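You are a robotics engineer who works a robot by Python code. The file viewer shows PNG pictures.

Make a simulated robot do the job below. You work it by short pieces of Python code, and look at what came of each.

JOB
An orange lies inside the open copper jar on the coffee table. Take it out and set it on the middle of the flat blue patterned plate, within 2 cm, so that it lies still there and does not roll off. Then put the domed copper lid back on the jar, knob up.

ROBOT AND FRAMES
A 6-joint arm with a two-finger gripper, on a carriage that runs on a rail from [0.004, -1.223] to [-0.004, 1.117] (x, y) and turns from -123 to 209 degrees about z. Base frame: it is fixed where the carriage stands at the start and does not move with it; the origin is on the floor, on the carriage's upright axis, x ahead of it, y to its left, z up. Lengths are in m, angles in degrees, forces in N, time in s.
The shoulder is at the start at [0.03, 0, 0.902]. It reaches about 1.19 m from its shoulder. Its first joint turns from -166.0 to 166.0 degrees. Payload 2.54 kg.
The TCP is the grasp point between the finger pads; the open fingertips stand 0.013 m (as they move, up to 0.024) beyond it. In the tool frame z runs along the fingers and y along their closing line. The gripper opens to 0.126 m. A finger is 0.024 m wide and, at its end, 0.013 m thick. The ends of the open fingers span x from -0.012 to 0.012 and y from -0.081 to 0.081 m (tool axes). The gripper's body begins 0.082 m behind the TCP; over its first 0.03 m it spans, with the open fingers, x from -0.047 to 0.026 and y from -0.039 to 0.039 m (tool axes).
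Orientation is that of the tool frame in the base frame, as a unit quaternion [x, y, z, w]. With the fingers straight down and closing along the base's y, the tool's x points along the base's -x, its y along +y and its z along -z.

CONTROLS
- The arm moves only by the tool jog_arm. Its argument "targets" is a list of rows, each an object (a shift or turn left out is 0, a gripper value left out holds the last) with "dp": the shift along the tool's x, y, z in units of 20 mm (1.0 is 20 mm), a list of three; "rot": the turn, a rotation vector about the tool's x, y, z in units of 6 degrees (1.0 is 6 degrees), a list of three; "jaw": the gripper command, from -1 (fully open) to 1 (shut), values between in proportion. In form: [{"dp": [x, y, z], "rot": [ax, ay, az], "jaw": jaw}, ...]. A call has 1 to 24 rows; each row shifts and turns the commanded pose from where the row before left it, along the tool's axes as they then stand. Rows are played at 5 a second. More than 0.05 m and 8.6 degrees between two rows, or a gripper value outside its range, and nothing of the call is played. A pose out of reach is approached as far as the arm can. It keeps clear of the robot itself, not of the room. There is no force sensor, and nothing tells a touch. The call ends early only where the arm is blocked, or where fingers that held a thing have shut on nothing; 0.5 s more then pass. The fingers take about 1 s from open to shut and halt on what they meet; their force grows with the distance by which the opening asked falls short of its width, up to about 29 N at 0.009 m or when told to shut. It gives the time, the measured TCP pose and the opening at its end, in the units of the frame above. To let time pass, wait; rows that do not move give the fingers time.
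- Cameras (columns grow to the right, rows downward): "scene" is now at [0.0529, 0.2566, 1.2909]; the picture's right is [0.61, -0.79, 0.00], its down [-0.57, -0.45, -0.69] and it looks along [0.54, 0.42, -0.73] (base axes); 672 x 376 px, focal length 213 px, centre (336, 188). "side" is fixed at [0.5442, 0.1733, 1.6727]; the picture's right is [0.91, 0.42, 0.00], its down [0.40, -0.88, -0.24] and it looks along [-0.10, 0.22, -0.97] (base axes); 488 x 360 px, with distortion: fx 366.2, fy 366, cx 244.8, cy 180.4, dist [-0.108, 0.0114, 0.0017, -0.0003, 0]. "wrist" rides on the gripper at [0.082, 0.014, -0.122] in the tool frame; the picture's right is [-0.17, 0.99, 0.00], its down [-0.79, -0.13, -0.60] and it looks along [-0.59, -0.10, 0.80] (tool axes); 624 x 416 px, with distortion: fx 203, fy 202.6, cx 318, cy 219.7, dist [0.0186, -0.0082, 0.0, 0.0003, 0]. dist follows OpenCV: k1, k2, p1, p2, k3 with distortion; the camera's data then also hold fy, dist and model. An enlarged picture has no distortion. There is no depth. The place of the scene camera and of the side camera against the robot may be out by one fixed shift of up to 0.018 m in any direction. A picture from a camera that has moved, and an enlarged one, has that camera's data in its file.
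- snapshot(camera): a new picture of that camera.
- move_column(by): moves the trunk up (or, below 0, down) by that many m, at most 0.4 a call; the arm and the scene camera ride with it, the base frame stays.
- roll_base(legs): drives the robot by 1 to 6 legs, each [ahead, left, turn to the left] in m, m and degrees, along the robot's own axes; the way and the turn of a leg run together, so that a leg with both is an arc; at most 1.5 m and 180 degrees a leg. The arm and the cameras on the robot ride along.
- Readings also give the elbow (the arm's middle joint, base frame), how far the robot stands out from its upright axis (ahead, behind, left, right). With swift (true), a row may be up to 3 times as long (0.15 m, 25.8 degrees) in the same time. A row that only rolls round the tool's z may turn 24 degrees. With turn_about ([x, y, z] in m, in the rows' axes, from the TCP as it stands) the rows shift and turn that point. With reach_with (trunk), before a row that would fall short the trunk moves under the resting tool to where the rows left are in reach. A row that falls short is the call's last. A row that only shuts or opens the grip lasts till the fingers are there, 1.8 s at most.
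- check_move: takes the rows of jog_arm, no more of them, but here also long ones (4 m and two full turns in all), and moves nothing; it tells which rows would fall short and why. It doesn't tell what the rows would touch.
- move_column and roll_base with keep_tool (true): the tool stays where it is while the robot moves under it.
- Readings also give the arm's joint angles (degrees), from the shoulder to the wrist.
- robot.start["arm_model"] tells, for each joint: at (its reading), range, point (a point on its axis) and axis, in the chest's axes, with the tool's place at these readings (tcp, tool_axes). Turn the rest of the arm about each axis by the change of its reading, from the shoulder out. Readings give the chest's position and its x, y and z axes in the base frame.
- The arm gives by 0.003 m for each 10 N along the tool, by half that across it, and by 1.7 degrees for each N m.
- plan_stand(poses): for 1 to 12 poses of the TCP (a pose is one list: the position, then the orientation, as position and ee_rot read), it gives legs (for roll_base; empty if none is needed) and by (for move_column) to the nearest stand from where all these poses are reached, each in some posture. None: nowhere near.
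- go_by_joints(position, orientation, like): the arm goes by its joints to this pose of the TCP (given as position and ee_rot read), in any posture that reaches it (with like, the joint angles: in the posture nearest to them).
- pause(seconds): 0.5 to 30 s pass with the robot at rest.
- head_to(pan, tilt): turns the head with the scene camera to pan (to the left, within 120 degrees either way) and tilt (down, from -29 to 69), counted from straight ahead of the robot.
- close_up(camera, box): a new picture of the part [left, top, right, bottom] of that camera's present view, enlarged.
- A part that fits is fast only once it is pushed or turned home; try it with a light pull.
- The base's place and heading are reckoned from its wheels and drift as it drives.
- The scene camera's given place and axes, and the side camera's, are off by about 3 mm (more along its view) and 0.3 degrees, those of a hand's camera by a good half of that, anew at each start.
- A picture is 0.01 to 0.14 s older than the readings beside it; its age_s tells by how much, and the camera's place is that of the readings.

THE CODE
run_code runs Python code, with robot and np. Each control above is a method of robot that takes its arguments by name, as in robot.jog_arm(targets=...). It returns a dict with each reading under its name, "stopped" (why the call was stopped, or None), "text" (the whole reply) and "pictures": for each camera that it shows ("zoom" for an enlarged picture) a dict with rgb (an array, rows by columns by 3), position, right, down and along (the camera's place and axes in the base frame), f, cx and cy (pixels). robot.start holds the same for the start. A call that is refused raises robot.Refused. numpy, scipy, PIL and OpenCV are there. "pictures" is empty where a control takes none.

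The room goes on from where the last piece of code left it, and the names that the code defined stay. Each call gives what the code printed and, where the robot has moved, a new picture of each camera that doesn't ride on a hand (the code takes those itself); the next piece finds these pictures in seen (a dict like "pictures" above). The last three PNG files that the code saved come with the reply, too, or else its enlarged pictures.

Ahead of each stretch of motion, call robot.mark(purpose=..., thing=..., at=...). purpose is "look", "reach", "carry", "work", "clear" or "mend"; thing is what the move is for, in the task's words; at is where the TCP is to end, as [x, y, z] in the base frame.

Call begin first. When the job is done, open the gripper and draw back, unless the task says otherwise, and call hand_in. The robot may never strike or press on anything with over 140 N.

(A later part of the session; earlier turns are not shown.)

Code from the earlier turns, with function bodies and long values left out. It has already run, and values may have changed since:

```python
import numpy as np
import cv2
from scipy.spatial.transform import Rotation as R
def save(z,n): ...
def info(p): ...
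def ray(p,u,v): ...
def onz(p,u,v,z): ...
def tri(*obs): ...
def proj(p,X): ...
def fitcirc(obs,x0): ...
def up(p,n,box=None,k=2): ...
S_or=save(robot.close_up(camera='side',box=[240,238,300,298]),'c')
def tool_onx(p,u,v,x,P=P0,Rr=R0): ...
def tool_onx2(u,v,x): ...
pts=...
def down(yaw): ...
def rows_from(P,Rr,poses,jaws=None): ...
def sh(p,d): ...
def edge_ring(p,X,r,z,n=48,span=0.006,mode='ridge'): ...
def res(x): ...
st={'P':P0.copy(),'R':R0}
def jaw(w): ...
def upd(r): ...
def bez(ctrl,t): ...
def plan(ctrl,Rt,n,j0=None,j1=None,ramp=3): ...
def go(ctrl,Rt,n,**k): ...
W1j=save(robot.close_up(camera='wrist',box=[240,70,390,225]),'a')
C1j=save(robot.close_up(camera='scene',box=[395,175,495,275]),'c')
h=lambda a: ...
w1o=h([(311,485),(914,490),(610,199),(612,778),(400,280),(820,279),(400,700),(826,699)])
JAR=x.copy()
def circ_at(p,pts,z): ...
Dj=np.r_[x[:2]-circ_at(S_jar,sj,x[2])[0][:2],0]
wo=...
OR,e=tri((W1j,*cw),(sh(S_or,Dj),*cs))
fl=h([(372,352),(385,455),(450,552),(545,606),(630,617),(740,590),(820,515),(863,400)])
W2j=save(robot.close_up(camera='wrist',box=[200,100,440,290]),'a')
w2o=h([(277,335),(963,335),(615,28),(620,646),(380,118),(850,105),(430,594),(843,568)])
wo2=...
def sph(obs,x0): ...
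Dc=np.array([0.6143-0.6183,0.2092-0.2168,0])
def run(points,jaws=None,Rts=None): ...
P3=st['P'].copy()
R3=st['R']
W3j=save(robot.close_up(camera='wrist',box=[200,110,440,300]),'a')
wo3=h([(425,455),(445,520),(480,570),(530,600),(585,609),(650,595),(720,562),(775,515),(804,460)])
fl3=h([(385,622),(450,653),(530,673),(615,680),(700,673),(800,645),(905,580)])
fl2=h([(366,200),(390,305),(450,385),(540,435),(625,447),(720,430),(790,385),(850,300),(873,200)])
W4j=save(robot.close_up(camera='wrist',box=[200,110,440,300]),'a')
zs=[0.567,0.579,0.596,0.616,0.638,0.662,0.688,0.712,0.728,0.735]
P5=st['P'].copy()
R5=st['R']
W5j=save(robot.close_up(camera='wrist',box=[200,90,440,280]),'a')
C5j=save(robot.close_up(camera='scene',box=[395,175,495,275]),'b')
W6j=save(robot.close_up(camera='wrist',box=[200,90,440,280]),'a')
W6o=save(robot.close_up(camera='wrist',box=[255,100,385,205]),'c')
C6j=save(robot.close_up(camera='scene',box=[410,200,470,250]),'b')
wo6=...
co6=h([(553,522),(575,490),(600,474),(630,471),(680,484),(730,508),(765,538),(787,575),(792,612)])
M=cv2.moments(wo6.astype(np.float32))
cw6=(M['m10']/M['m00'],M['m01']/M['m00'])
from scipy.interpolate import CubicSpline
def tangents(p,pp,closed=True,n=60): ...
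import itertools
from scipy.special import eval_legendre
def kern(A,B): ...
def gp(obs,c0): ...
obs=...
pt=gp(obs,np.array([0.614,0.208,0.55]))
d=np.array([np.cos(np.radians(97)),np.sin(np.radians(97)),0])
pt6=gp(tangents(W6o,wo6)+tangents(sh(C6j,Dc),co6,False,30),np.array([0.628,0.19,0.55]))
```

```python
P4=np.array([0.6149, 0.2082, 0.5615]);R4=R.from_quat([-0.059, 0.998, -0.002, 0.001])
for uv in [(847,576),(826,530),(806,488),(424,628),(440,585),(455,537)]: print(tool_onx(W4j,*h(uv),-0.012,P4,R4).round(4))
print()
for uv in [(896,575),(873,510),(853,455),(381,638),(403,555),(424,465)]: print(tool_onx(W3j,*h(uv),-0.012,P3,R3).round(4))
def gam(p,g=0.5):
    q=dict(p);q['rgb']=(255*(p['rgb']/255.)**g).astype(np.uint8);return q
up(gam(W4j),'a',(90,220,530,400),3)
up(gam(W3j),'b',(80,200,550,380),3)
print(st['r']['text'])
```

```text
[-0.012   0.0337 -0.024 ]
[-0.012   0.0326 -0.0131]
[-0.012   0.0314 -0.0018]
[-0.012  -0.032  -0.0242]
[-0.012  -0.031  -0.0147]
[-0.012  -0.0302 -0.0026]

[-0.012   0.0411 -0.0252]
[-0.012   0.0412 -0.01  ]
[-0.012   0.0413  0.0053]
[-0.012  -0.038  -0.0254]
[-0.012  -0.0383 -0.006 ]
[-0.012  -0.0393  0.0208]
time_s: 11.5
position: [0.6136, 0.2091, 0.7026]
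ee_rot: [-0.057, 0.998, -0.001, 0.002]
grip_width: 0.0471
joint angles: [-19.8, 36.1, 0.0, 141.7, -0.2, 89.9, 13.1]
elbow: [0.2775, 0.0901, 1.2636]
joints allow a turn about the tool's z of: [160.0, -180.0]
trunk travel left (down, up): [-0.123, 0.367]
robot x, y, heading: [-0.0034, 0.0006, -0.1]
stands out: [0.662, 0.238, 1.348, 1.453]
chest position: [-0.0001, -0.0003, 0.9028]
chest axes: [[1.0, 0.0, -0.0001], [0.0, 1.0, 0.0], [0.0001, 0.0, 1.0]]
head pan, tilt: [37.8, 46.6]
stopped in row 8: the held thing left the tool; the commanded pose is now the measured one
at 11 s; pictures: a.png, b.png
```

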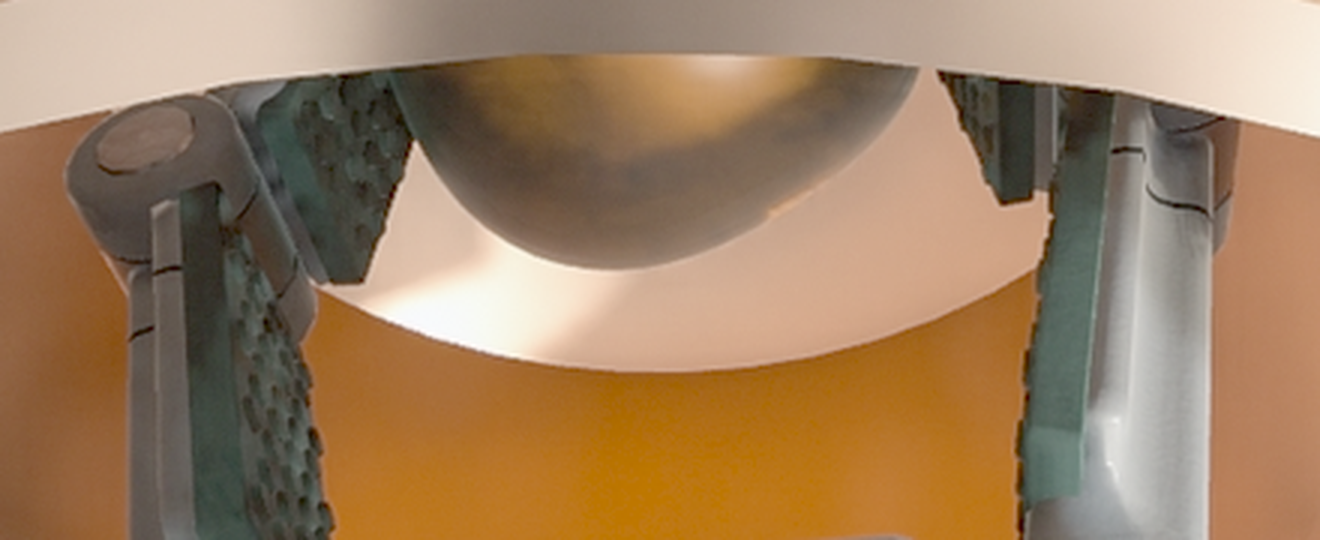

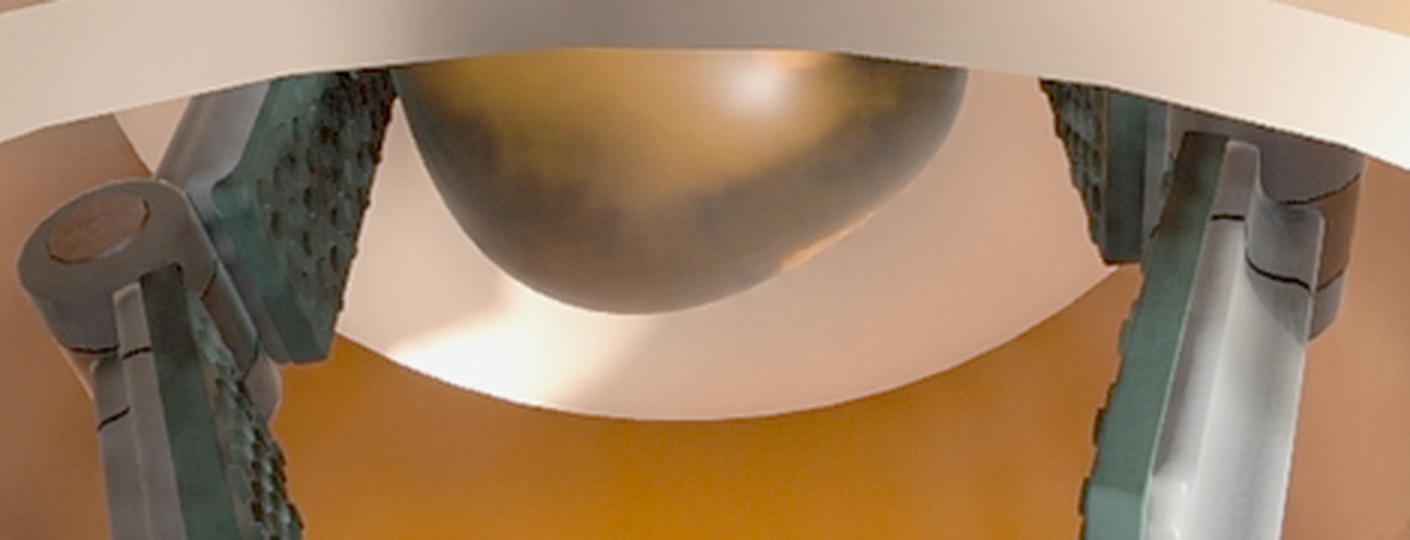

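```python
robot.mark(purpose='mend',thing='orange',at=[0.624,0.189,0.555])
r=go([[0.614,0.2085,0.658]],down(-68),11,j0=jaw(0.052),j1=jaw(0.066),ramp=2)
P7=st['P'].copy();R7=st['R']
W7j=save(robot.close_up(camera='wrist',box=[190,95,450,295]),'a');up(W7j,'a',k=2)
C7j=save(robot.close_up(camera='scene',box=[410,200,470,250]),'b');up(C7j,'b',k=2)
```

```text
t 14.2 P [0.6148, 0.2082, 0.659] q [0.557, 0.831, -0.003, 0.002] w 0.0643 stopped None J [-19.7, 41.1, 0.0, 146.7, -0.3, 90.2, 87.3]
at 14 s; pictures: scene, side, a.png, b.png
```

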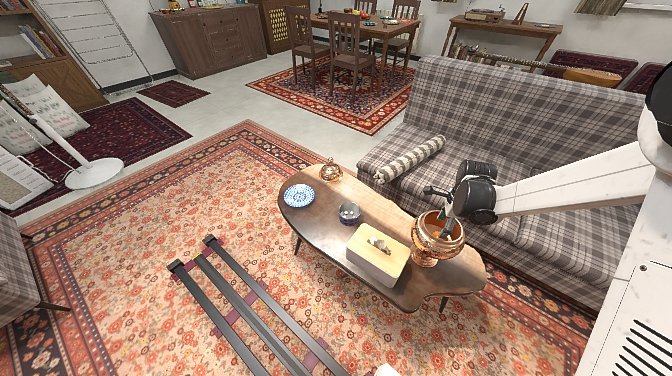

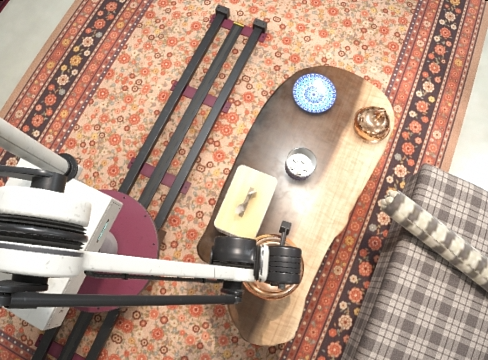

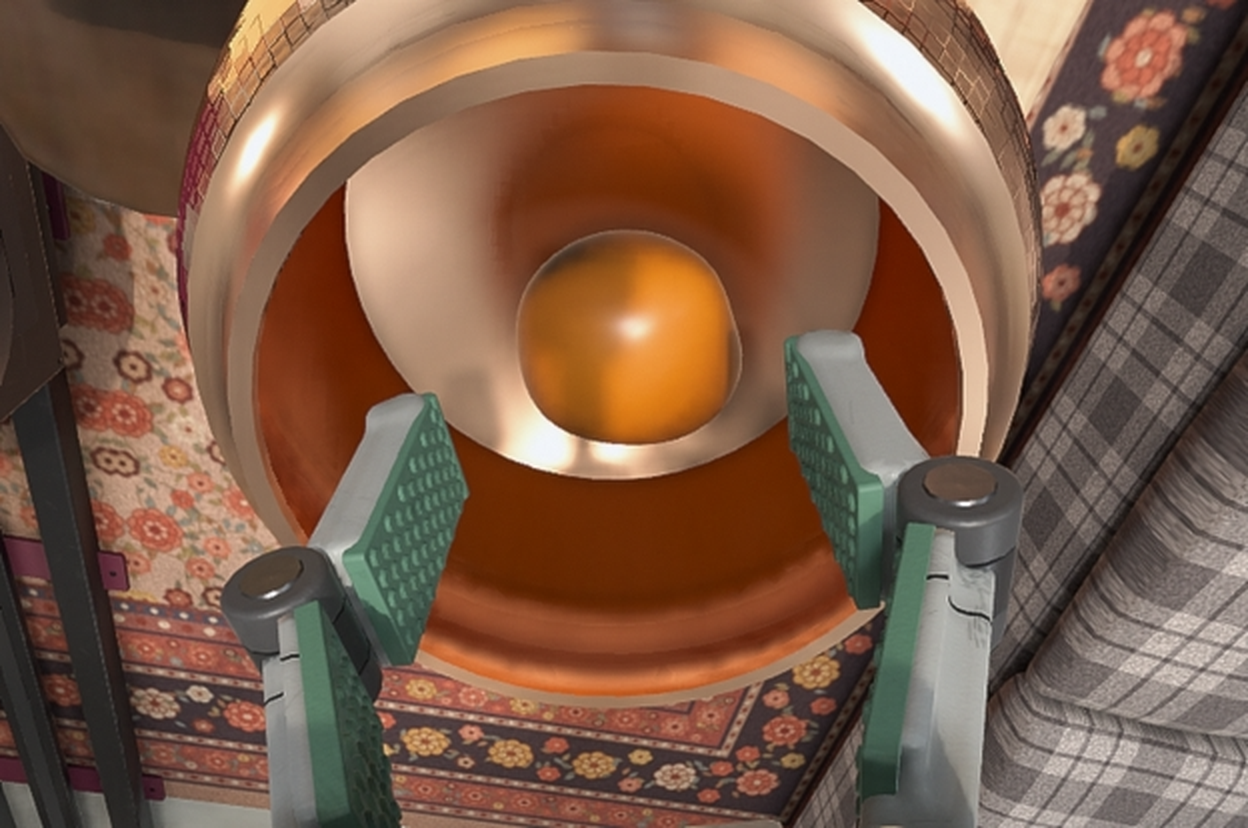

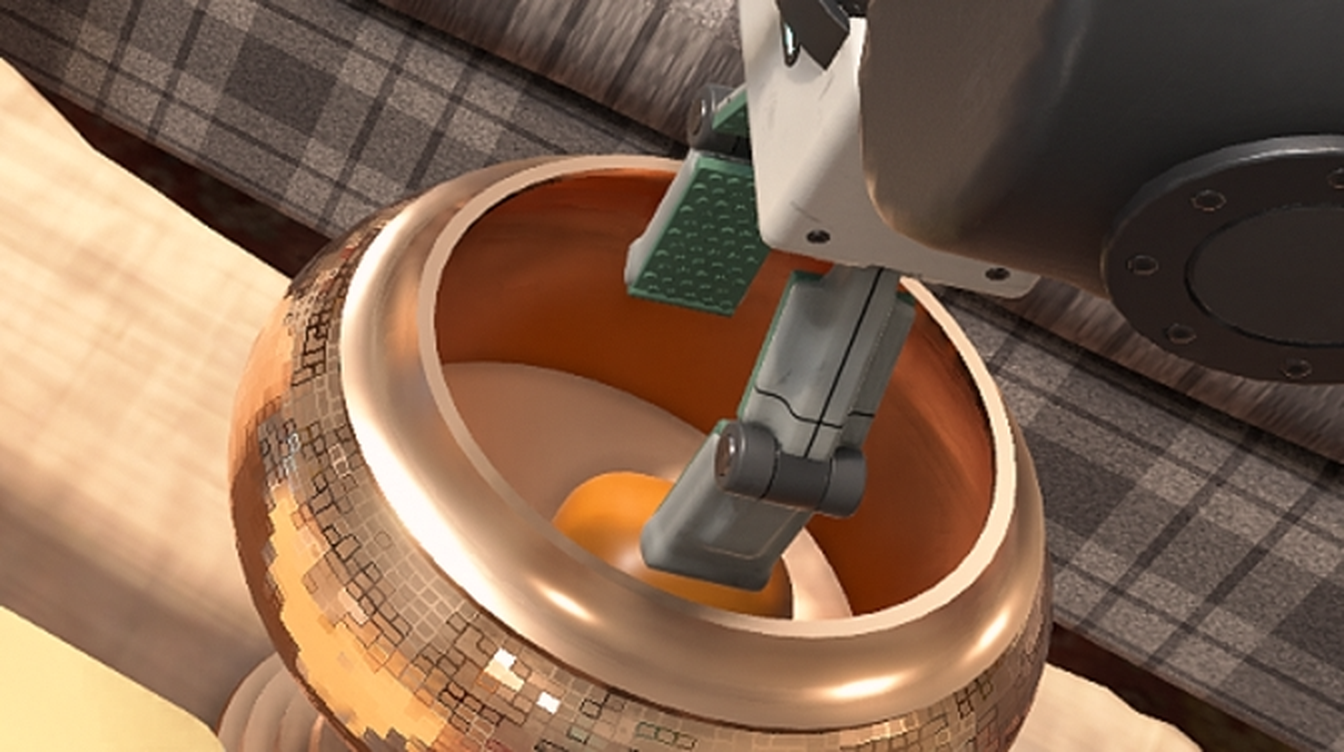

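```python
wo7=h([(517,335),(522,298),(540,266),(572,241),(620,229),(665,237),(703,261),(728,298),(738,335),(741,360),(734,392),(710,421),(675,439),(635,445),(590,440),(552,424),(528,393),(519,362)])
w7o=h([(228,385),(986,400),(610,51),(610,707),(345,142),(880,140),(418,672),(872,632)])
print('rim',circ_at(W7j,w7o,0.652),fitcirc([(W1j,w1o),(W2j,w2o),(W7j,w7o)],JAR))
fl7=h([(345,215),(362,310),(412,392),(520,462),(612,479),(700,465),(780,423),(858,322),(879,215)])
print('floor',fitcirc([(W1j,fl),(W2j,fl2),(W3j,fl3),(W7j,fl7)],[0.614,0.209,0.55,0.07]))
print(sph([(W6o,wo6),(W7j,wo7)],[*OR,0.033]),sph([(W6o,wo6),(W7j,wo7),(sh(C6j,Dc),co6)],[*OR,0.033]))
pt7=gp(tangents(W6o,wo6)+tangents(W7j,wo7)+tangents(sh(C6j,Dc),co6,False,30),np.array([0.625,0.19,0.55]))
for a in (0,10,20,30,40):
    d=np.array([np.cos(np.radians(a)),np.sin(np.radians(a)),0]);n=np.array([d[1],-d[0],0])
    A,B=pt7(d),pt7(-d);print(a,A.round(4),B.round(4),'w',round((A-B)@d,4),'skew',round((A-B)@n,4))
print(pt7([0,0,1]).round(4),pt7([0,0,-1]).round(4))
Cg=save(robot.close_up(camera='scene',box=[405,160,505,240]),'b');up(Cg,'b',k=2)
```

```text
rim (array([0.6148, 0.207 , 0.0672]), np.float64(0.0019)) (array([0.61349228, 0.2085728 , 0.65364478, 0.06592783]), np.float64(0.0030793706904267137))
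floor (array([0.61369747, 0.20882615, 0.55239212, 0.07240536]), np.float64(0.001359294044722098))
(array([0.6228, 0.1889, 0.5575, 0.0318]), np.float64(0.0031)) (array([0.6225, 0.1896, 0.5579, 0.0316]), np.float64(0.0036))
0 [0.6571 0.1803 0.5571] [0.5914 0.1871 0.5525] w 0.0657 skew 0.0068
10 [0.6565 0.1864 0.5585] [0.5921 0.1799 0.5518] w 0.0646 skew 0.0048
20 [0.6543 0.1948 0.5605] [0.5939 0.1731 0.5514] w 0.0642 skew 0.0003
30 [0.6502 0.2035 0.5628] [0.5963 0.1678 0.5513] w 0.0645 skew -0.004
40 [0.6451 0.2108 0.5651] [0.5986 0.1645 0.5515] w 0.0654 skew -0.0056
[0.6191 0.1917 0.5863] [0.6221 0.1882 0.524 ]
at 14 s; pictures: b.png
```

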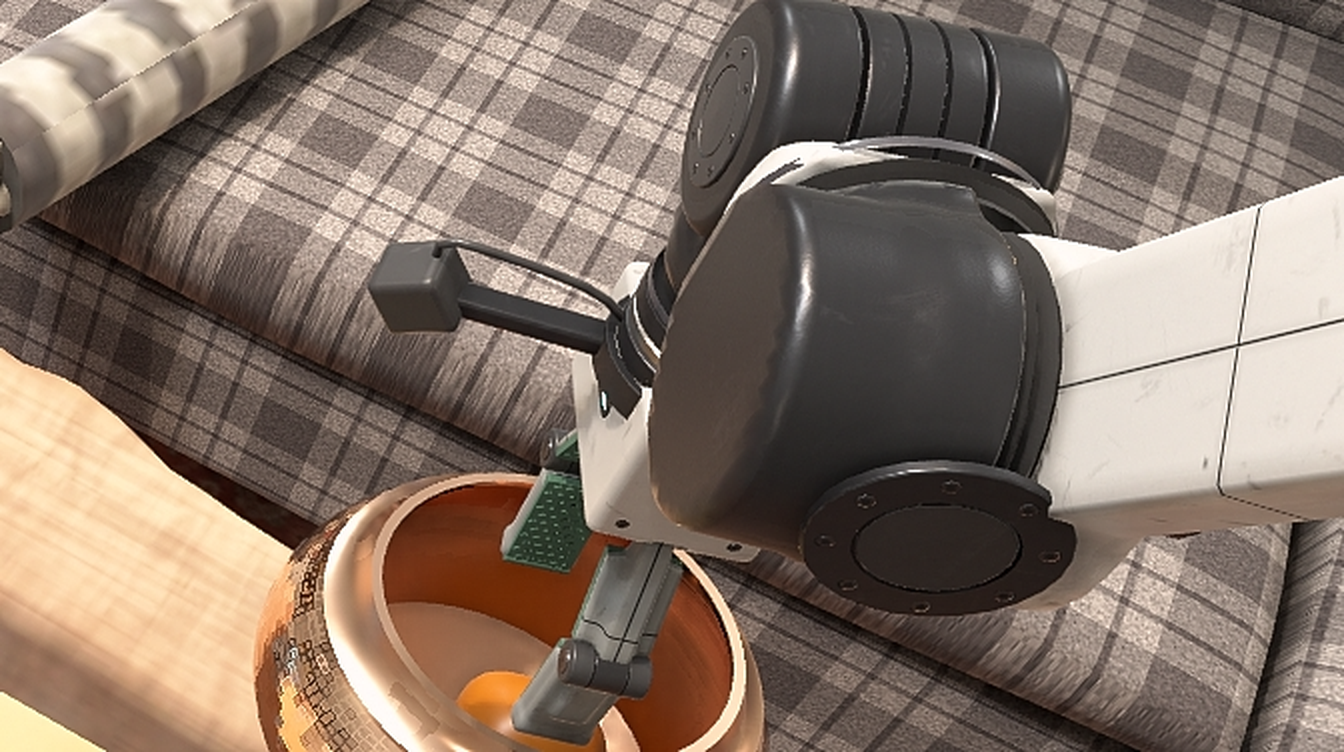

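```python
JC=np.array([0.6142,0.2082,0])
u=np.array([np.cos(np.radians(-68)),np.sin(np.radians(-68)),0]);tl=np.array([-u[1],u[0],0])
def lean(a): return R.from_rotvec(-tl*a,degrees=True)*down(-68)
print(lean(18).apply([0,0,1]),u)
path=[(0.0015,0.652,3),(0.0035,0.641,7.5),(0.006,0.628,12),(0.0078,0.615,16),(0.0095,0.602,18),(0.0134,0.590,18),(0.017,0.579,18),(0.020,0.570,18),(0.022,0.564,18),(0.023,0.561,18)]
PP=[JC+u*a+[0,0,z] for a,z,_ in path];RR=[lean(a) for _,_,a in path]
body=np.array([[x,y,z] for x in (-0.047,0.026) for y in (-0.039,0.039) for z in np.linspace(-0.082,-0.14,30)])
kn=np.array([[x,y*(0.0485+0.007*np.cos(a)),-0.028+0.007*np.sin(a)] for x in (-0.013,0.013) for y in (-1,1) for a in np.linspace(-1.5,1.5,7)])
for p,r_ in list(zip(PP,RR))+[(JC+u*0.024+[0,0,0.556],lean(18))]:
    out=[]
    for M_ in (body,kn):
        Q=p+r_.apply(M_);m=(Q[:,2]<0.654)&(Q[:,2]>0.632)
        out.append(round(float(np.hypot(*(Q[m]-JC)[:,:2].T).max()),4) if m.any() else None)
    c=p+r_.apply([0.082,0.014,-0.122])-JC
    print(p.round(4),out,'cam',np.hypot(*c[:2]).round(4),c[2].round(4))
print(robot.check_move(targets=rows_from(st['P'],down(-68),list(zip(PP,RR))+[(JC+u*0.024+[0,0,0.55],lean(18))]))['text'])
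# outer profile of the jar from the scene and hand views
for nm,p,pp in (('shoulder',W1j,h([(271,440),(955,450),(615,107),(400,180),(835,190)])),):
    for z in (0.62,0.63,0.64): print(nm,z,circ_at(p,pp,z))
for z in (0.58,0.59,0.60,0.61): print('bulge',z,circ_at(W1j,h([(250,380),(982,380),(615,11),(360,125),(870,120)]),z))
```

```text
[ 0.1157598  -0.28651557 -0.95105652] [ 0.37460659 -0.92718385  0.        ]
[0.6148 0.2068 0.652 ] [None, None] cam 0.0879 0.7695
[0.6155 0.205  0.641 ] [None, None] cam 0.0948 0.7513
[0.6164 0.2026 0.628 ] [None, 0.0569] cam 0.1006 0.7303
[0.6171 0.201  0.615 ] [None, 0.0569] cam 0.1056 0.7097
[0.6178 0.1994 0.602 ] [None, 0.0571] cam 0.1071 0.6927
[0.6192 0.1958 0.59  ] [None, None] cam 0.1032 0.6807
[0.6206 0.1924 0.579 ] [0.0519, None] cam 0.0997 0.6697
[0.6217 0.1897 0.57  ] [0.052, None] cam 0.0967 0.6607
[0.6224 0.1878 0.564 ] [0.0519, None] cam 0.0947 0.6547
[0.6228 0.1869 0.561 ] [0.0576, None] cam 0.0937 0.6517
[0.6232 0.1859 0.556 ] [0.0583, None] cam 0.0927 0.6467
every row is in reach
shoulder 0.62 (array([0.6193, 0.2086, 0.0834]), np.float64(0.0003))
shoulder 0.63 (array([0.6153, 0.2089, 0.0802]), np.float64(0.0002))
shoulder 0.64 (array([0.6113, 0.2093, 0.0769]), np.float64(0.0002))
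bulge 0.58 (array([0.6213, 0.2089, 0.0998]), np.float64(0.0009))
bulge 0.59 (array([0.6178, 0.2092, 0.0965]), np.float64(0.0009))
bulge 0.6 (array([0.6143, 0.2095, 0.0932]), np.float64(0.0009))
bulge 0.61 (array([0.6107, 0.2098, 0.0898]), np.float64(0.0008))
at 14 s; pictures: scene, side
```

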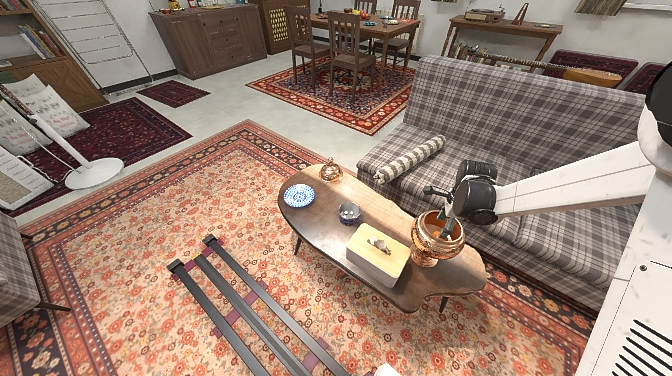

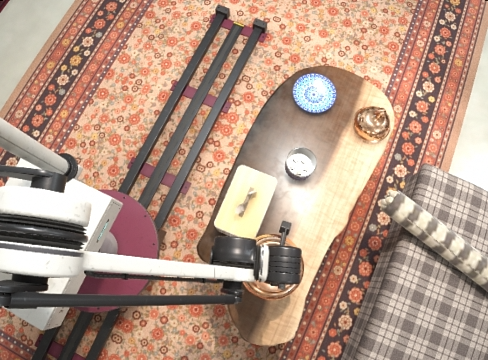

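```python
st['R']=down(-68);st['P']=np.array([0.6144,0.2083,0.6585])
robot.mark(purpose='mend',thing='orange',at=PP[-1].round(4).tolist())
r=run(PP,[None]*5+[jaw(0.074)]+[None]*4,RR)
P8=st['P'].copy();R8=st['R']
C8j=save(robot.close_up(camera='scene',box=[410,200,470,250]),'b');up(C8j,'b',k=2)
W8j=save(robot.close_up(camera='wrist',box=[170,150,470,380]),'a')
```

```text
t 16.5 P [0.6216, 0.1879, 0.5659] q [0.55, 0.82, -0.087, 0.133] w 0.0734 stopped None J [-24.4, 53.2, 0.0, 157.1, -18.2, 90.6, 92.1]
at 17 s; pictures: scene, side, b.png, a.png
```

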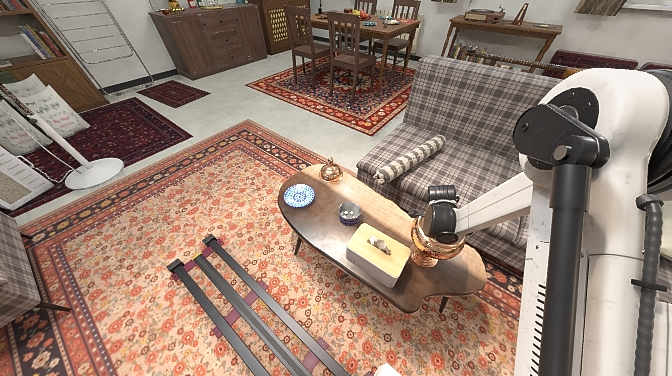

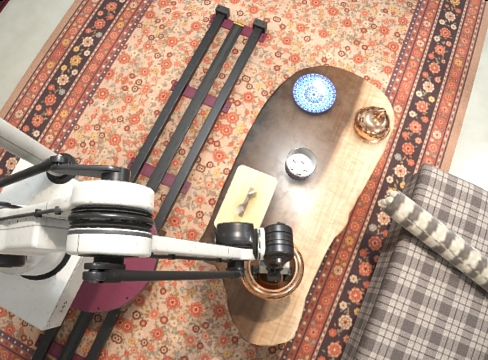

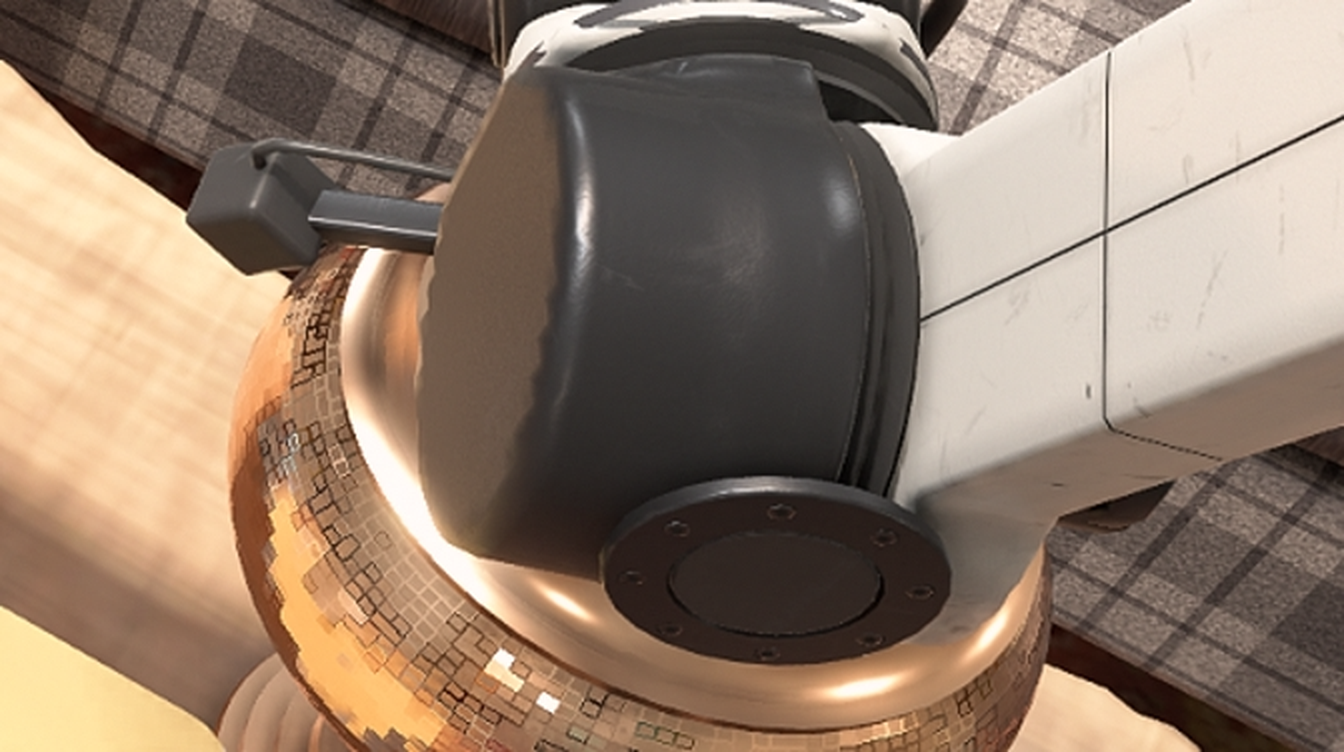

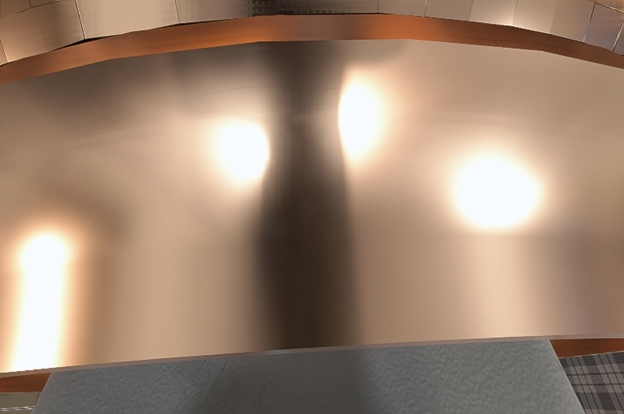

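```python
S8=save(robot.close_up(camera='side',box=[240,238,300,298]),'a');up(gam(S8,0.6),'a',k=3)
up(S_or,'b',k=3)
```

```text
at 17 s; pictures: a.png, b.png
```

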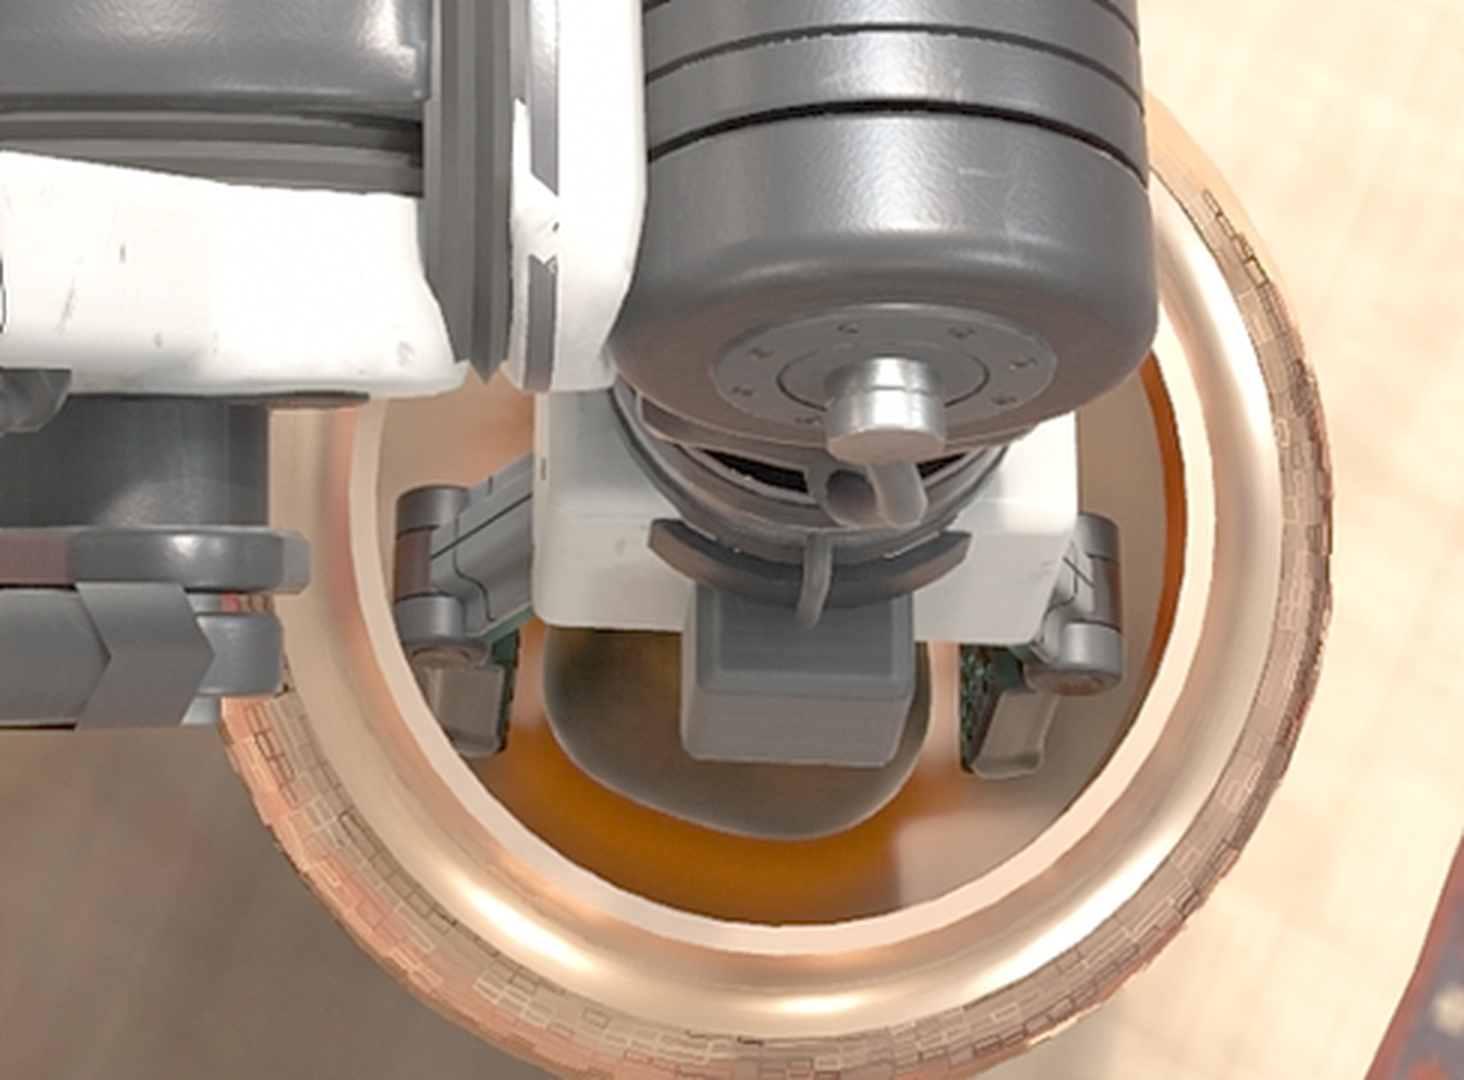

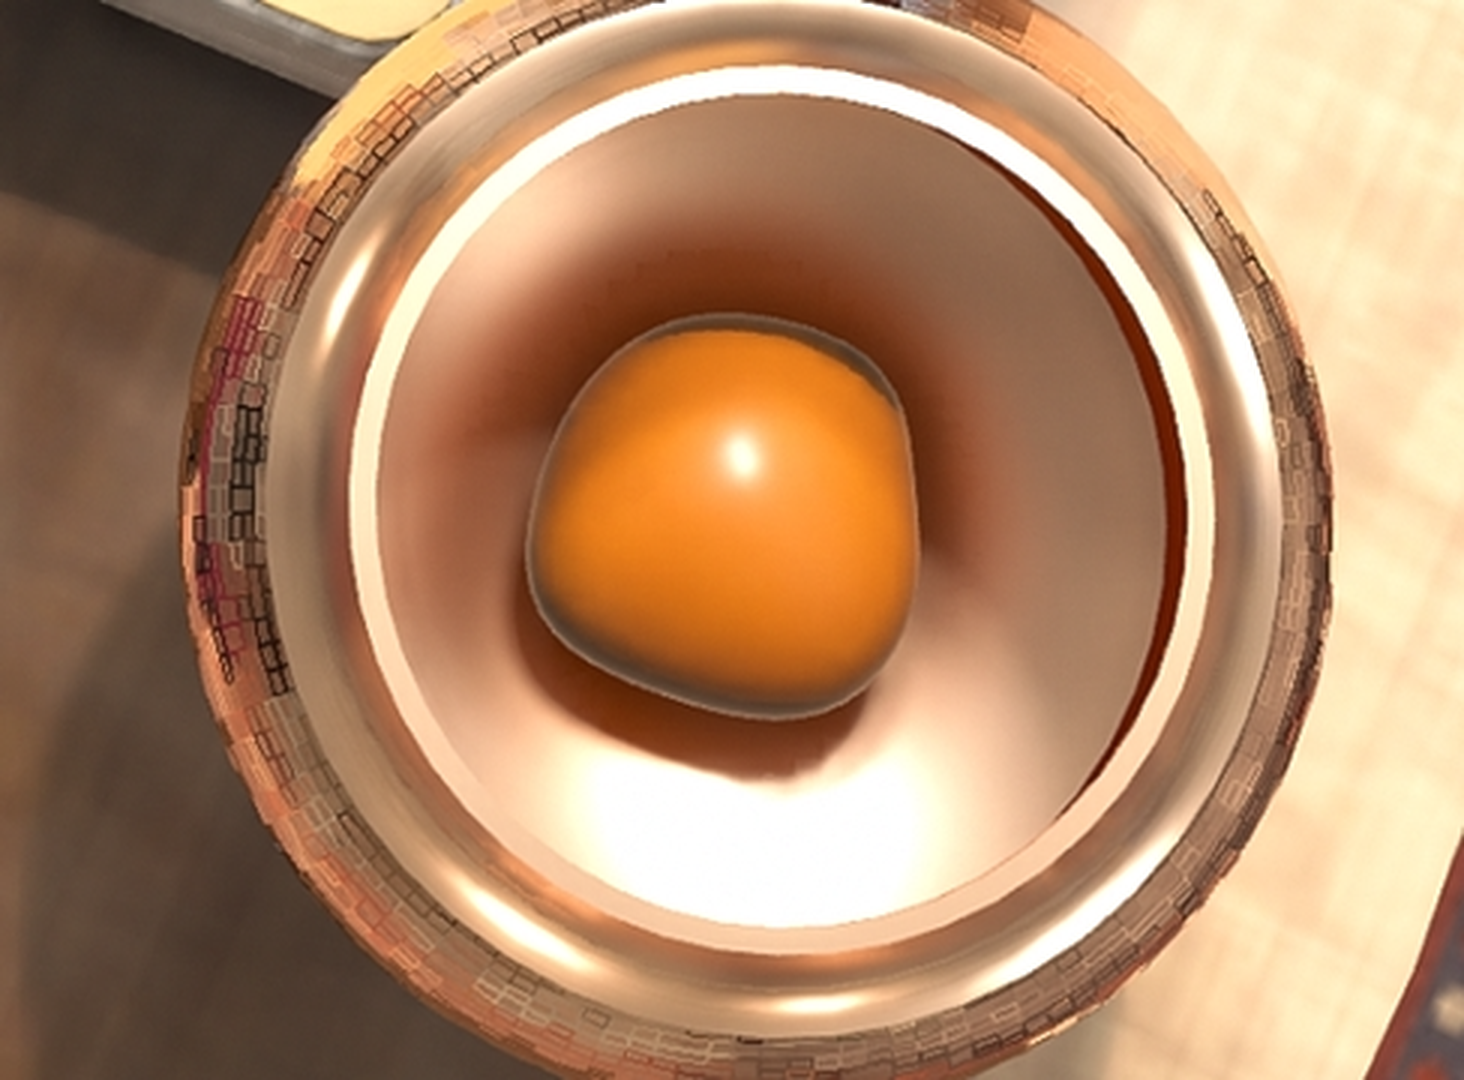

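```python
robot.mark(purpose='mend',thing='orange',at=PP[-1].round(4).tolist())
r=robot.jog_arm(targets=[{'jaw':1.0}]);upd(r)
S9=save(robot.close_up(camera='side',box=[240,238,300,298]),'a');up(gam(S9,0.6),'a',k=3)
```

```text
t 17.9 P [0.6209, 0.1882, 0.5646] q [0.55, 0.82, -0.088, 0.132] w 0.0551 stopped None J [-24.4, 53.4, 0.0, 157.2, -18.2, 90.6, 92.0]
at 18 s; pictures: scene, side, a.png
```

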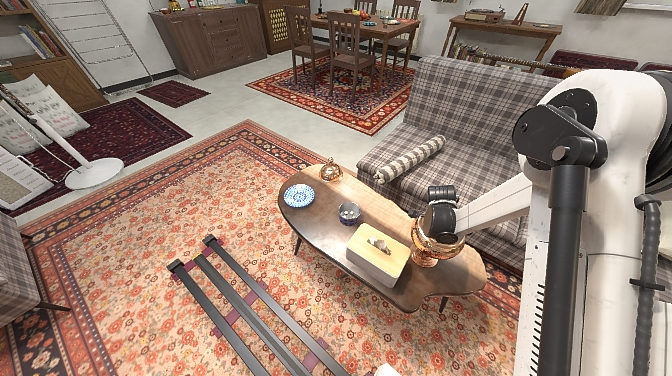

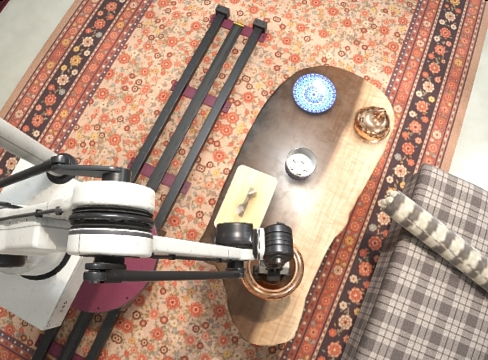

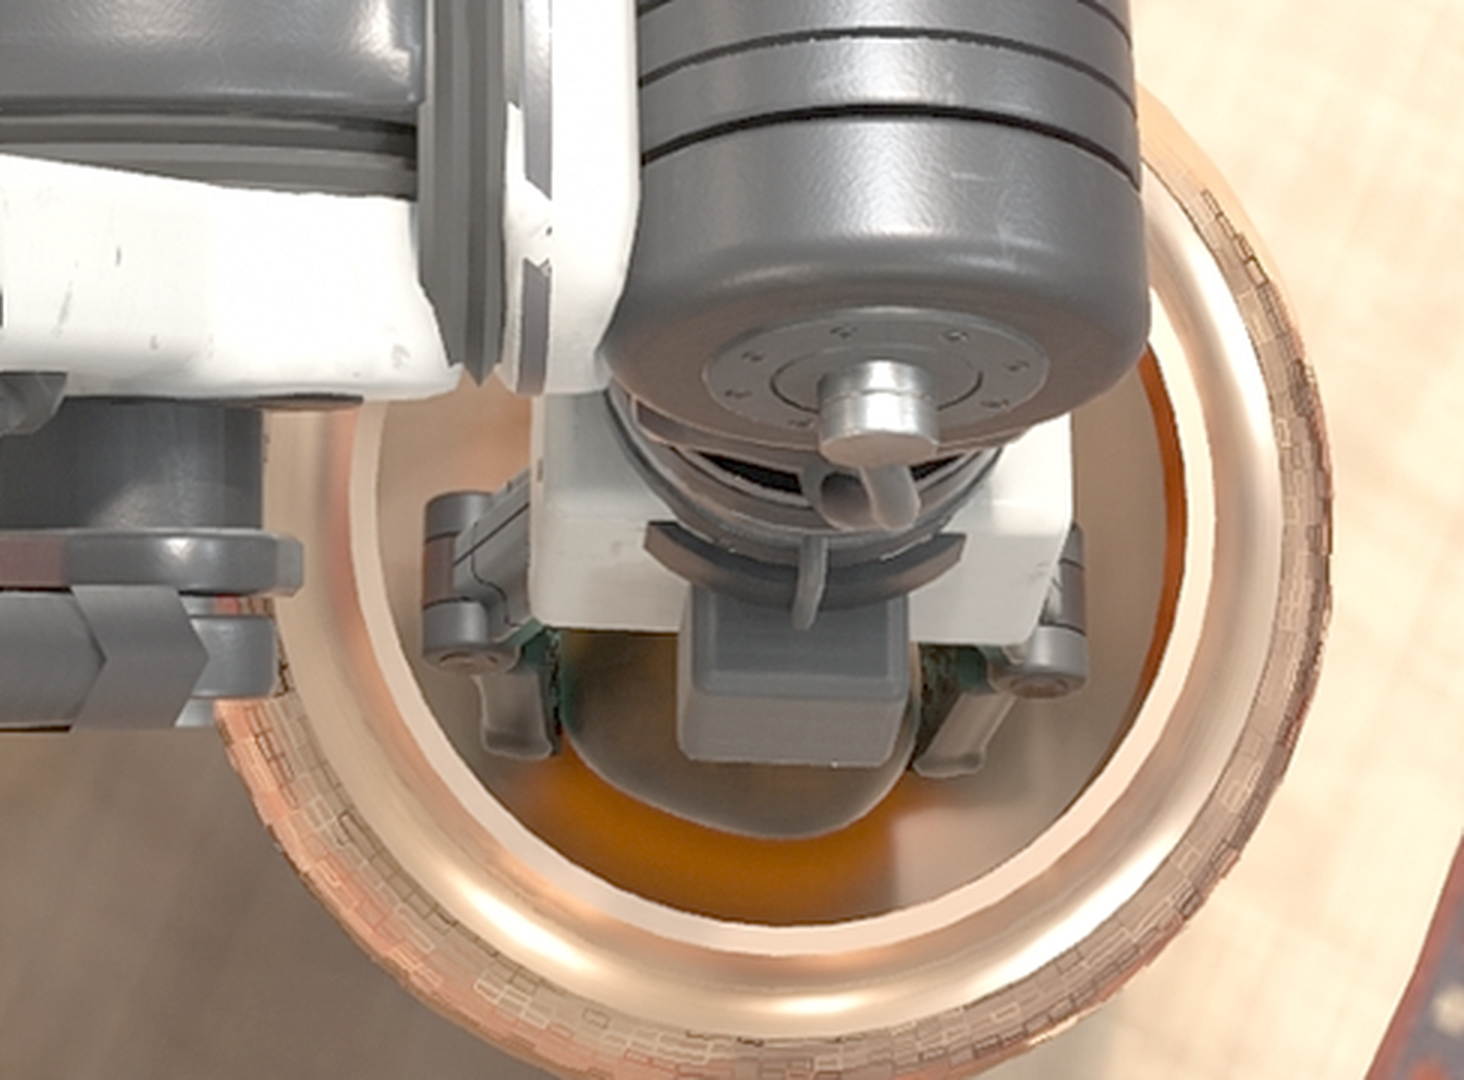

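```python
st['P']=PP[-1]+[-0.0005,0,0.001];st['R']=lean(18)
robot.mark(purpose='carry',thing='orange',at=[0.52,0.85,0.478])
path2=[(0.021,0.568,18),(0.0175,0.577,16.5),(0.012,0.587,13),(0.007,0.597,8.5),(0.003,0.606,4),(0,0.612,0)]
r=run([JC+u*a+[0,0,z] for a,z,_ in path2],None,[lean(a) for _,_,a in path2])
P9=st['P'].copy();R9=st['R']
W9j=save(robot.close_up(camera='wrist',box=[200,90,440,280]),'a');up(gam(W9j,0.75),'a',k=2)
```

```text
t 19.6 P [0.6152, 0.2083, 0.612] q [0.557, 0.83, -0.001, -0.001] w 0.0551 stopped None J [-19.5, 46.5, 0.0, 151.5, 0.0, 90.2, 87.3]
at 20 s; pictures: scene, side, a.png
```

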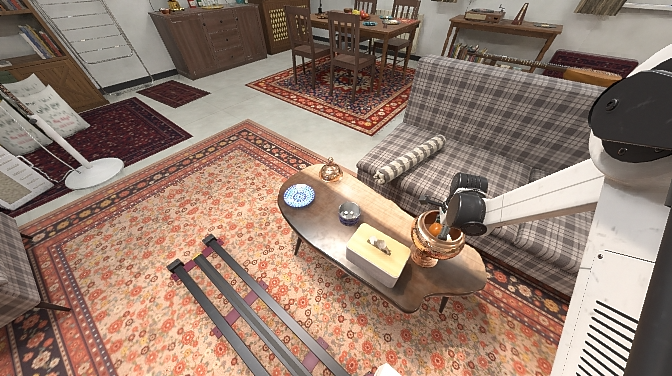

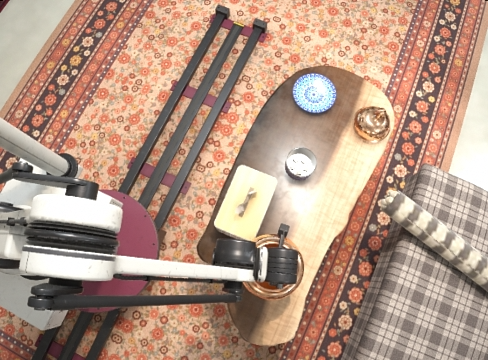

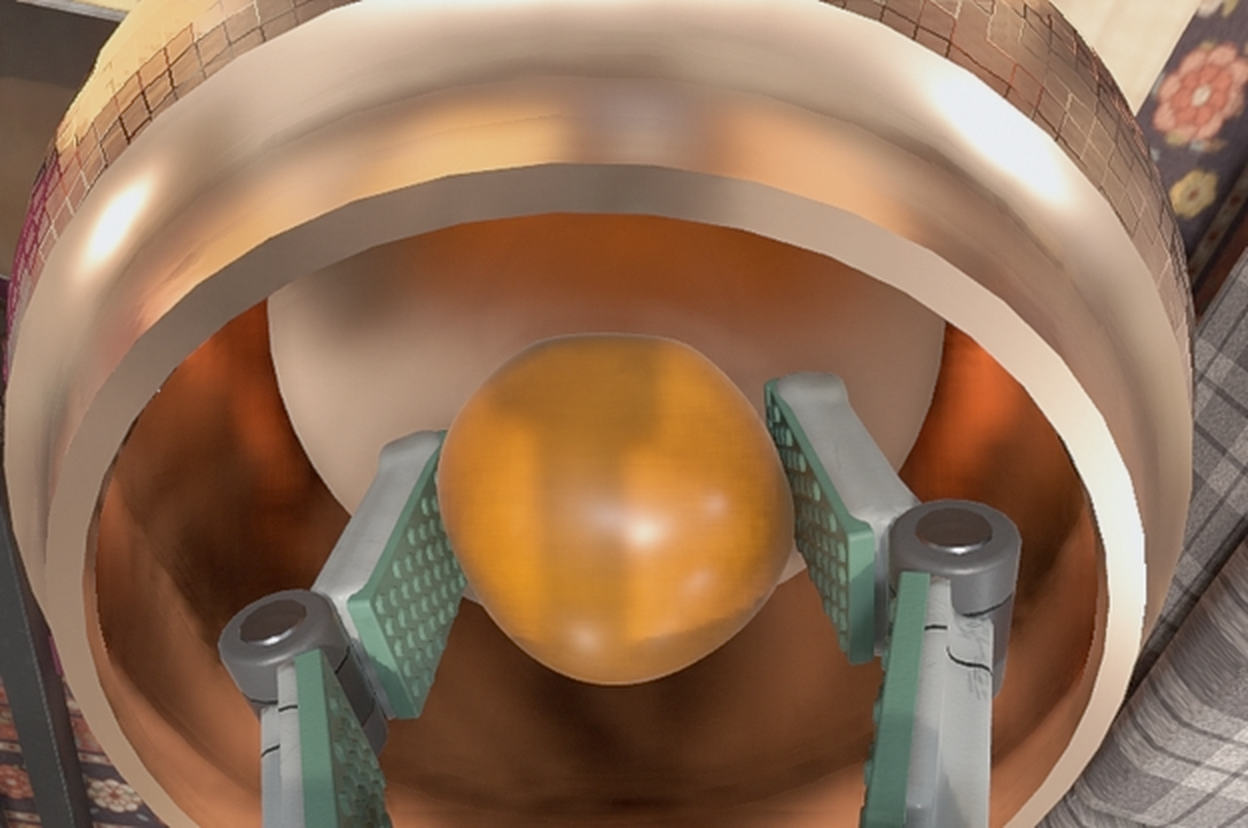

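```python
st['R']=down(-68)
robot.mark(purpose='carry',thing='orange',at=[0.52,0.85,0.478])
r=run([JC+[0,0,z] for z in (0.619,0.632,0.649,0.668,0.687,0.703,0.714,0.72)])
P10=st['P'].copy();R10=st['R']
W10j=save(robot.close_up(camera='wrist',box=[200,90,440,280]),'a');up(gam(W10j,0.75),'a',k=2)
C10=save(robot.close_up(camera='scene',box=[410,185,480,245]),'b');up(C10,'b',k=2)
```

```text
t 21.8 P [0.6146, 0.2086, 0.7191] q [0.557, 0.83, -0.001, -0.001] w 0.0551 stopped None J [-19.6, 34.7, 0.0, 139.8, 0.1, 90.2, 87.3]
at 22 s; pictures: scene, side, a.png, b.png
```

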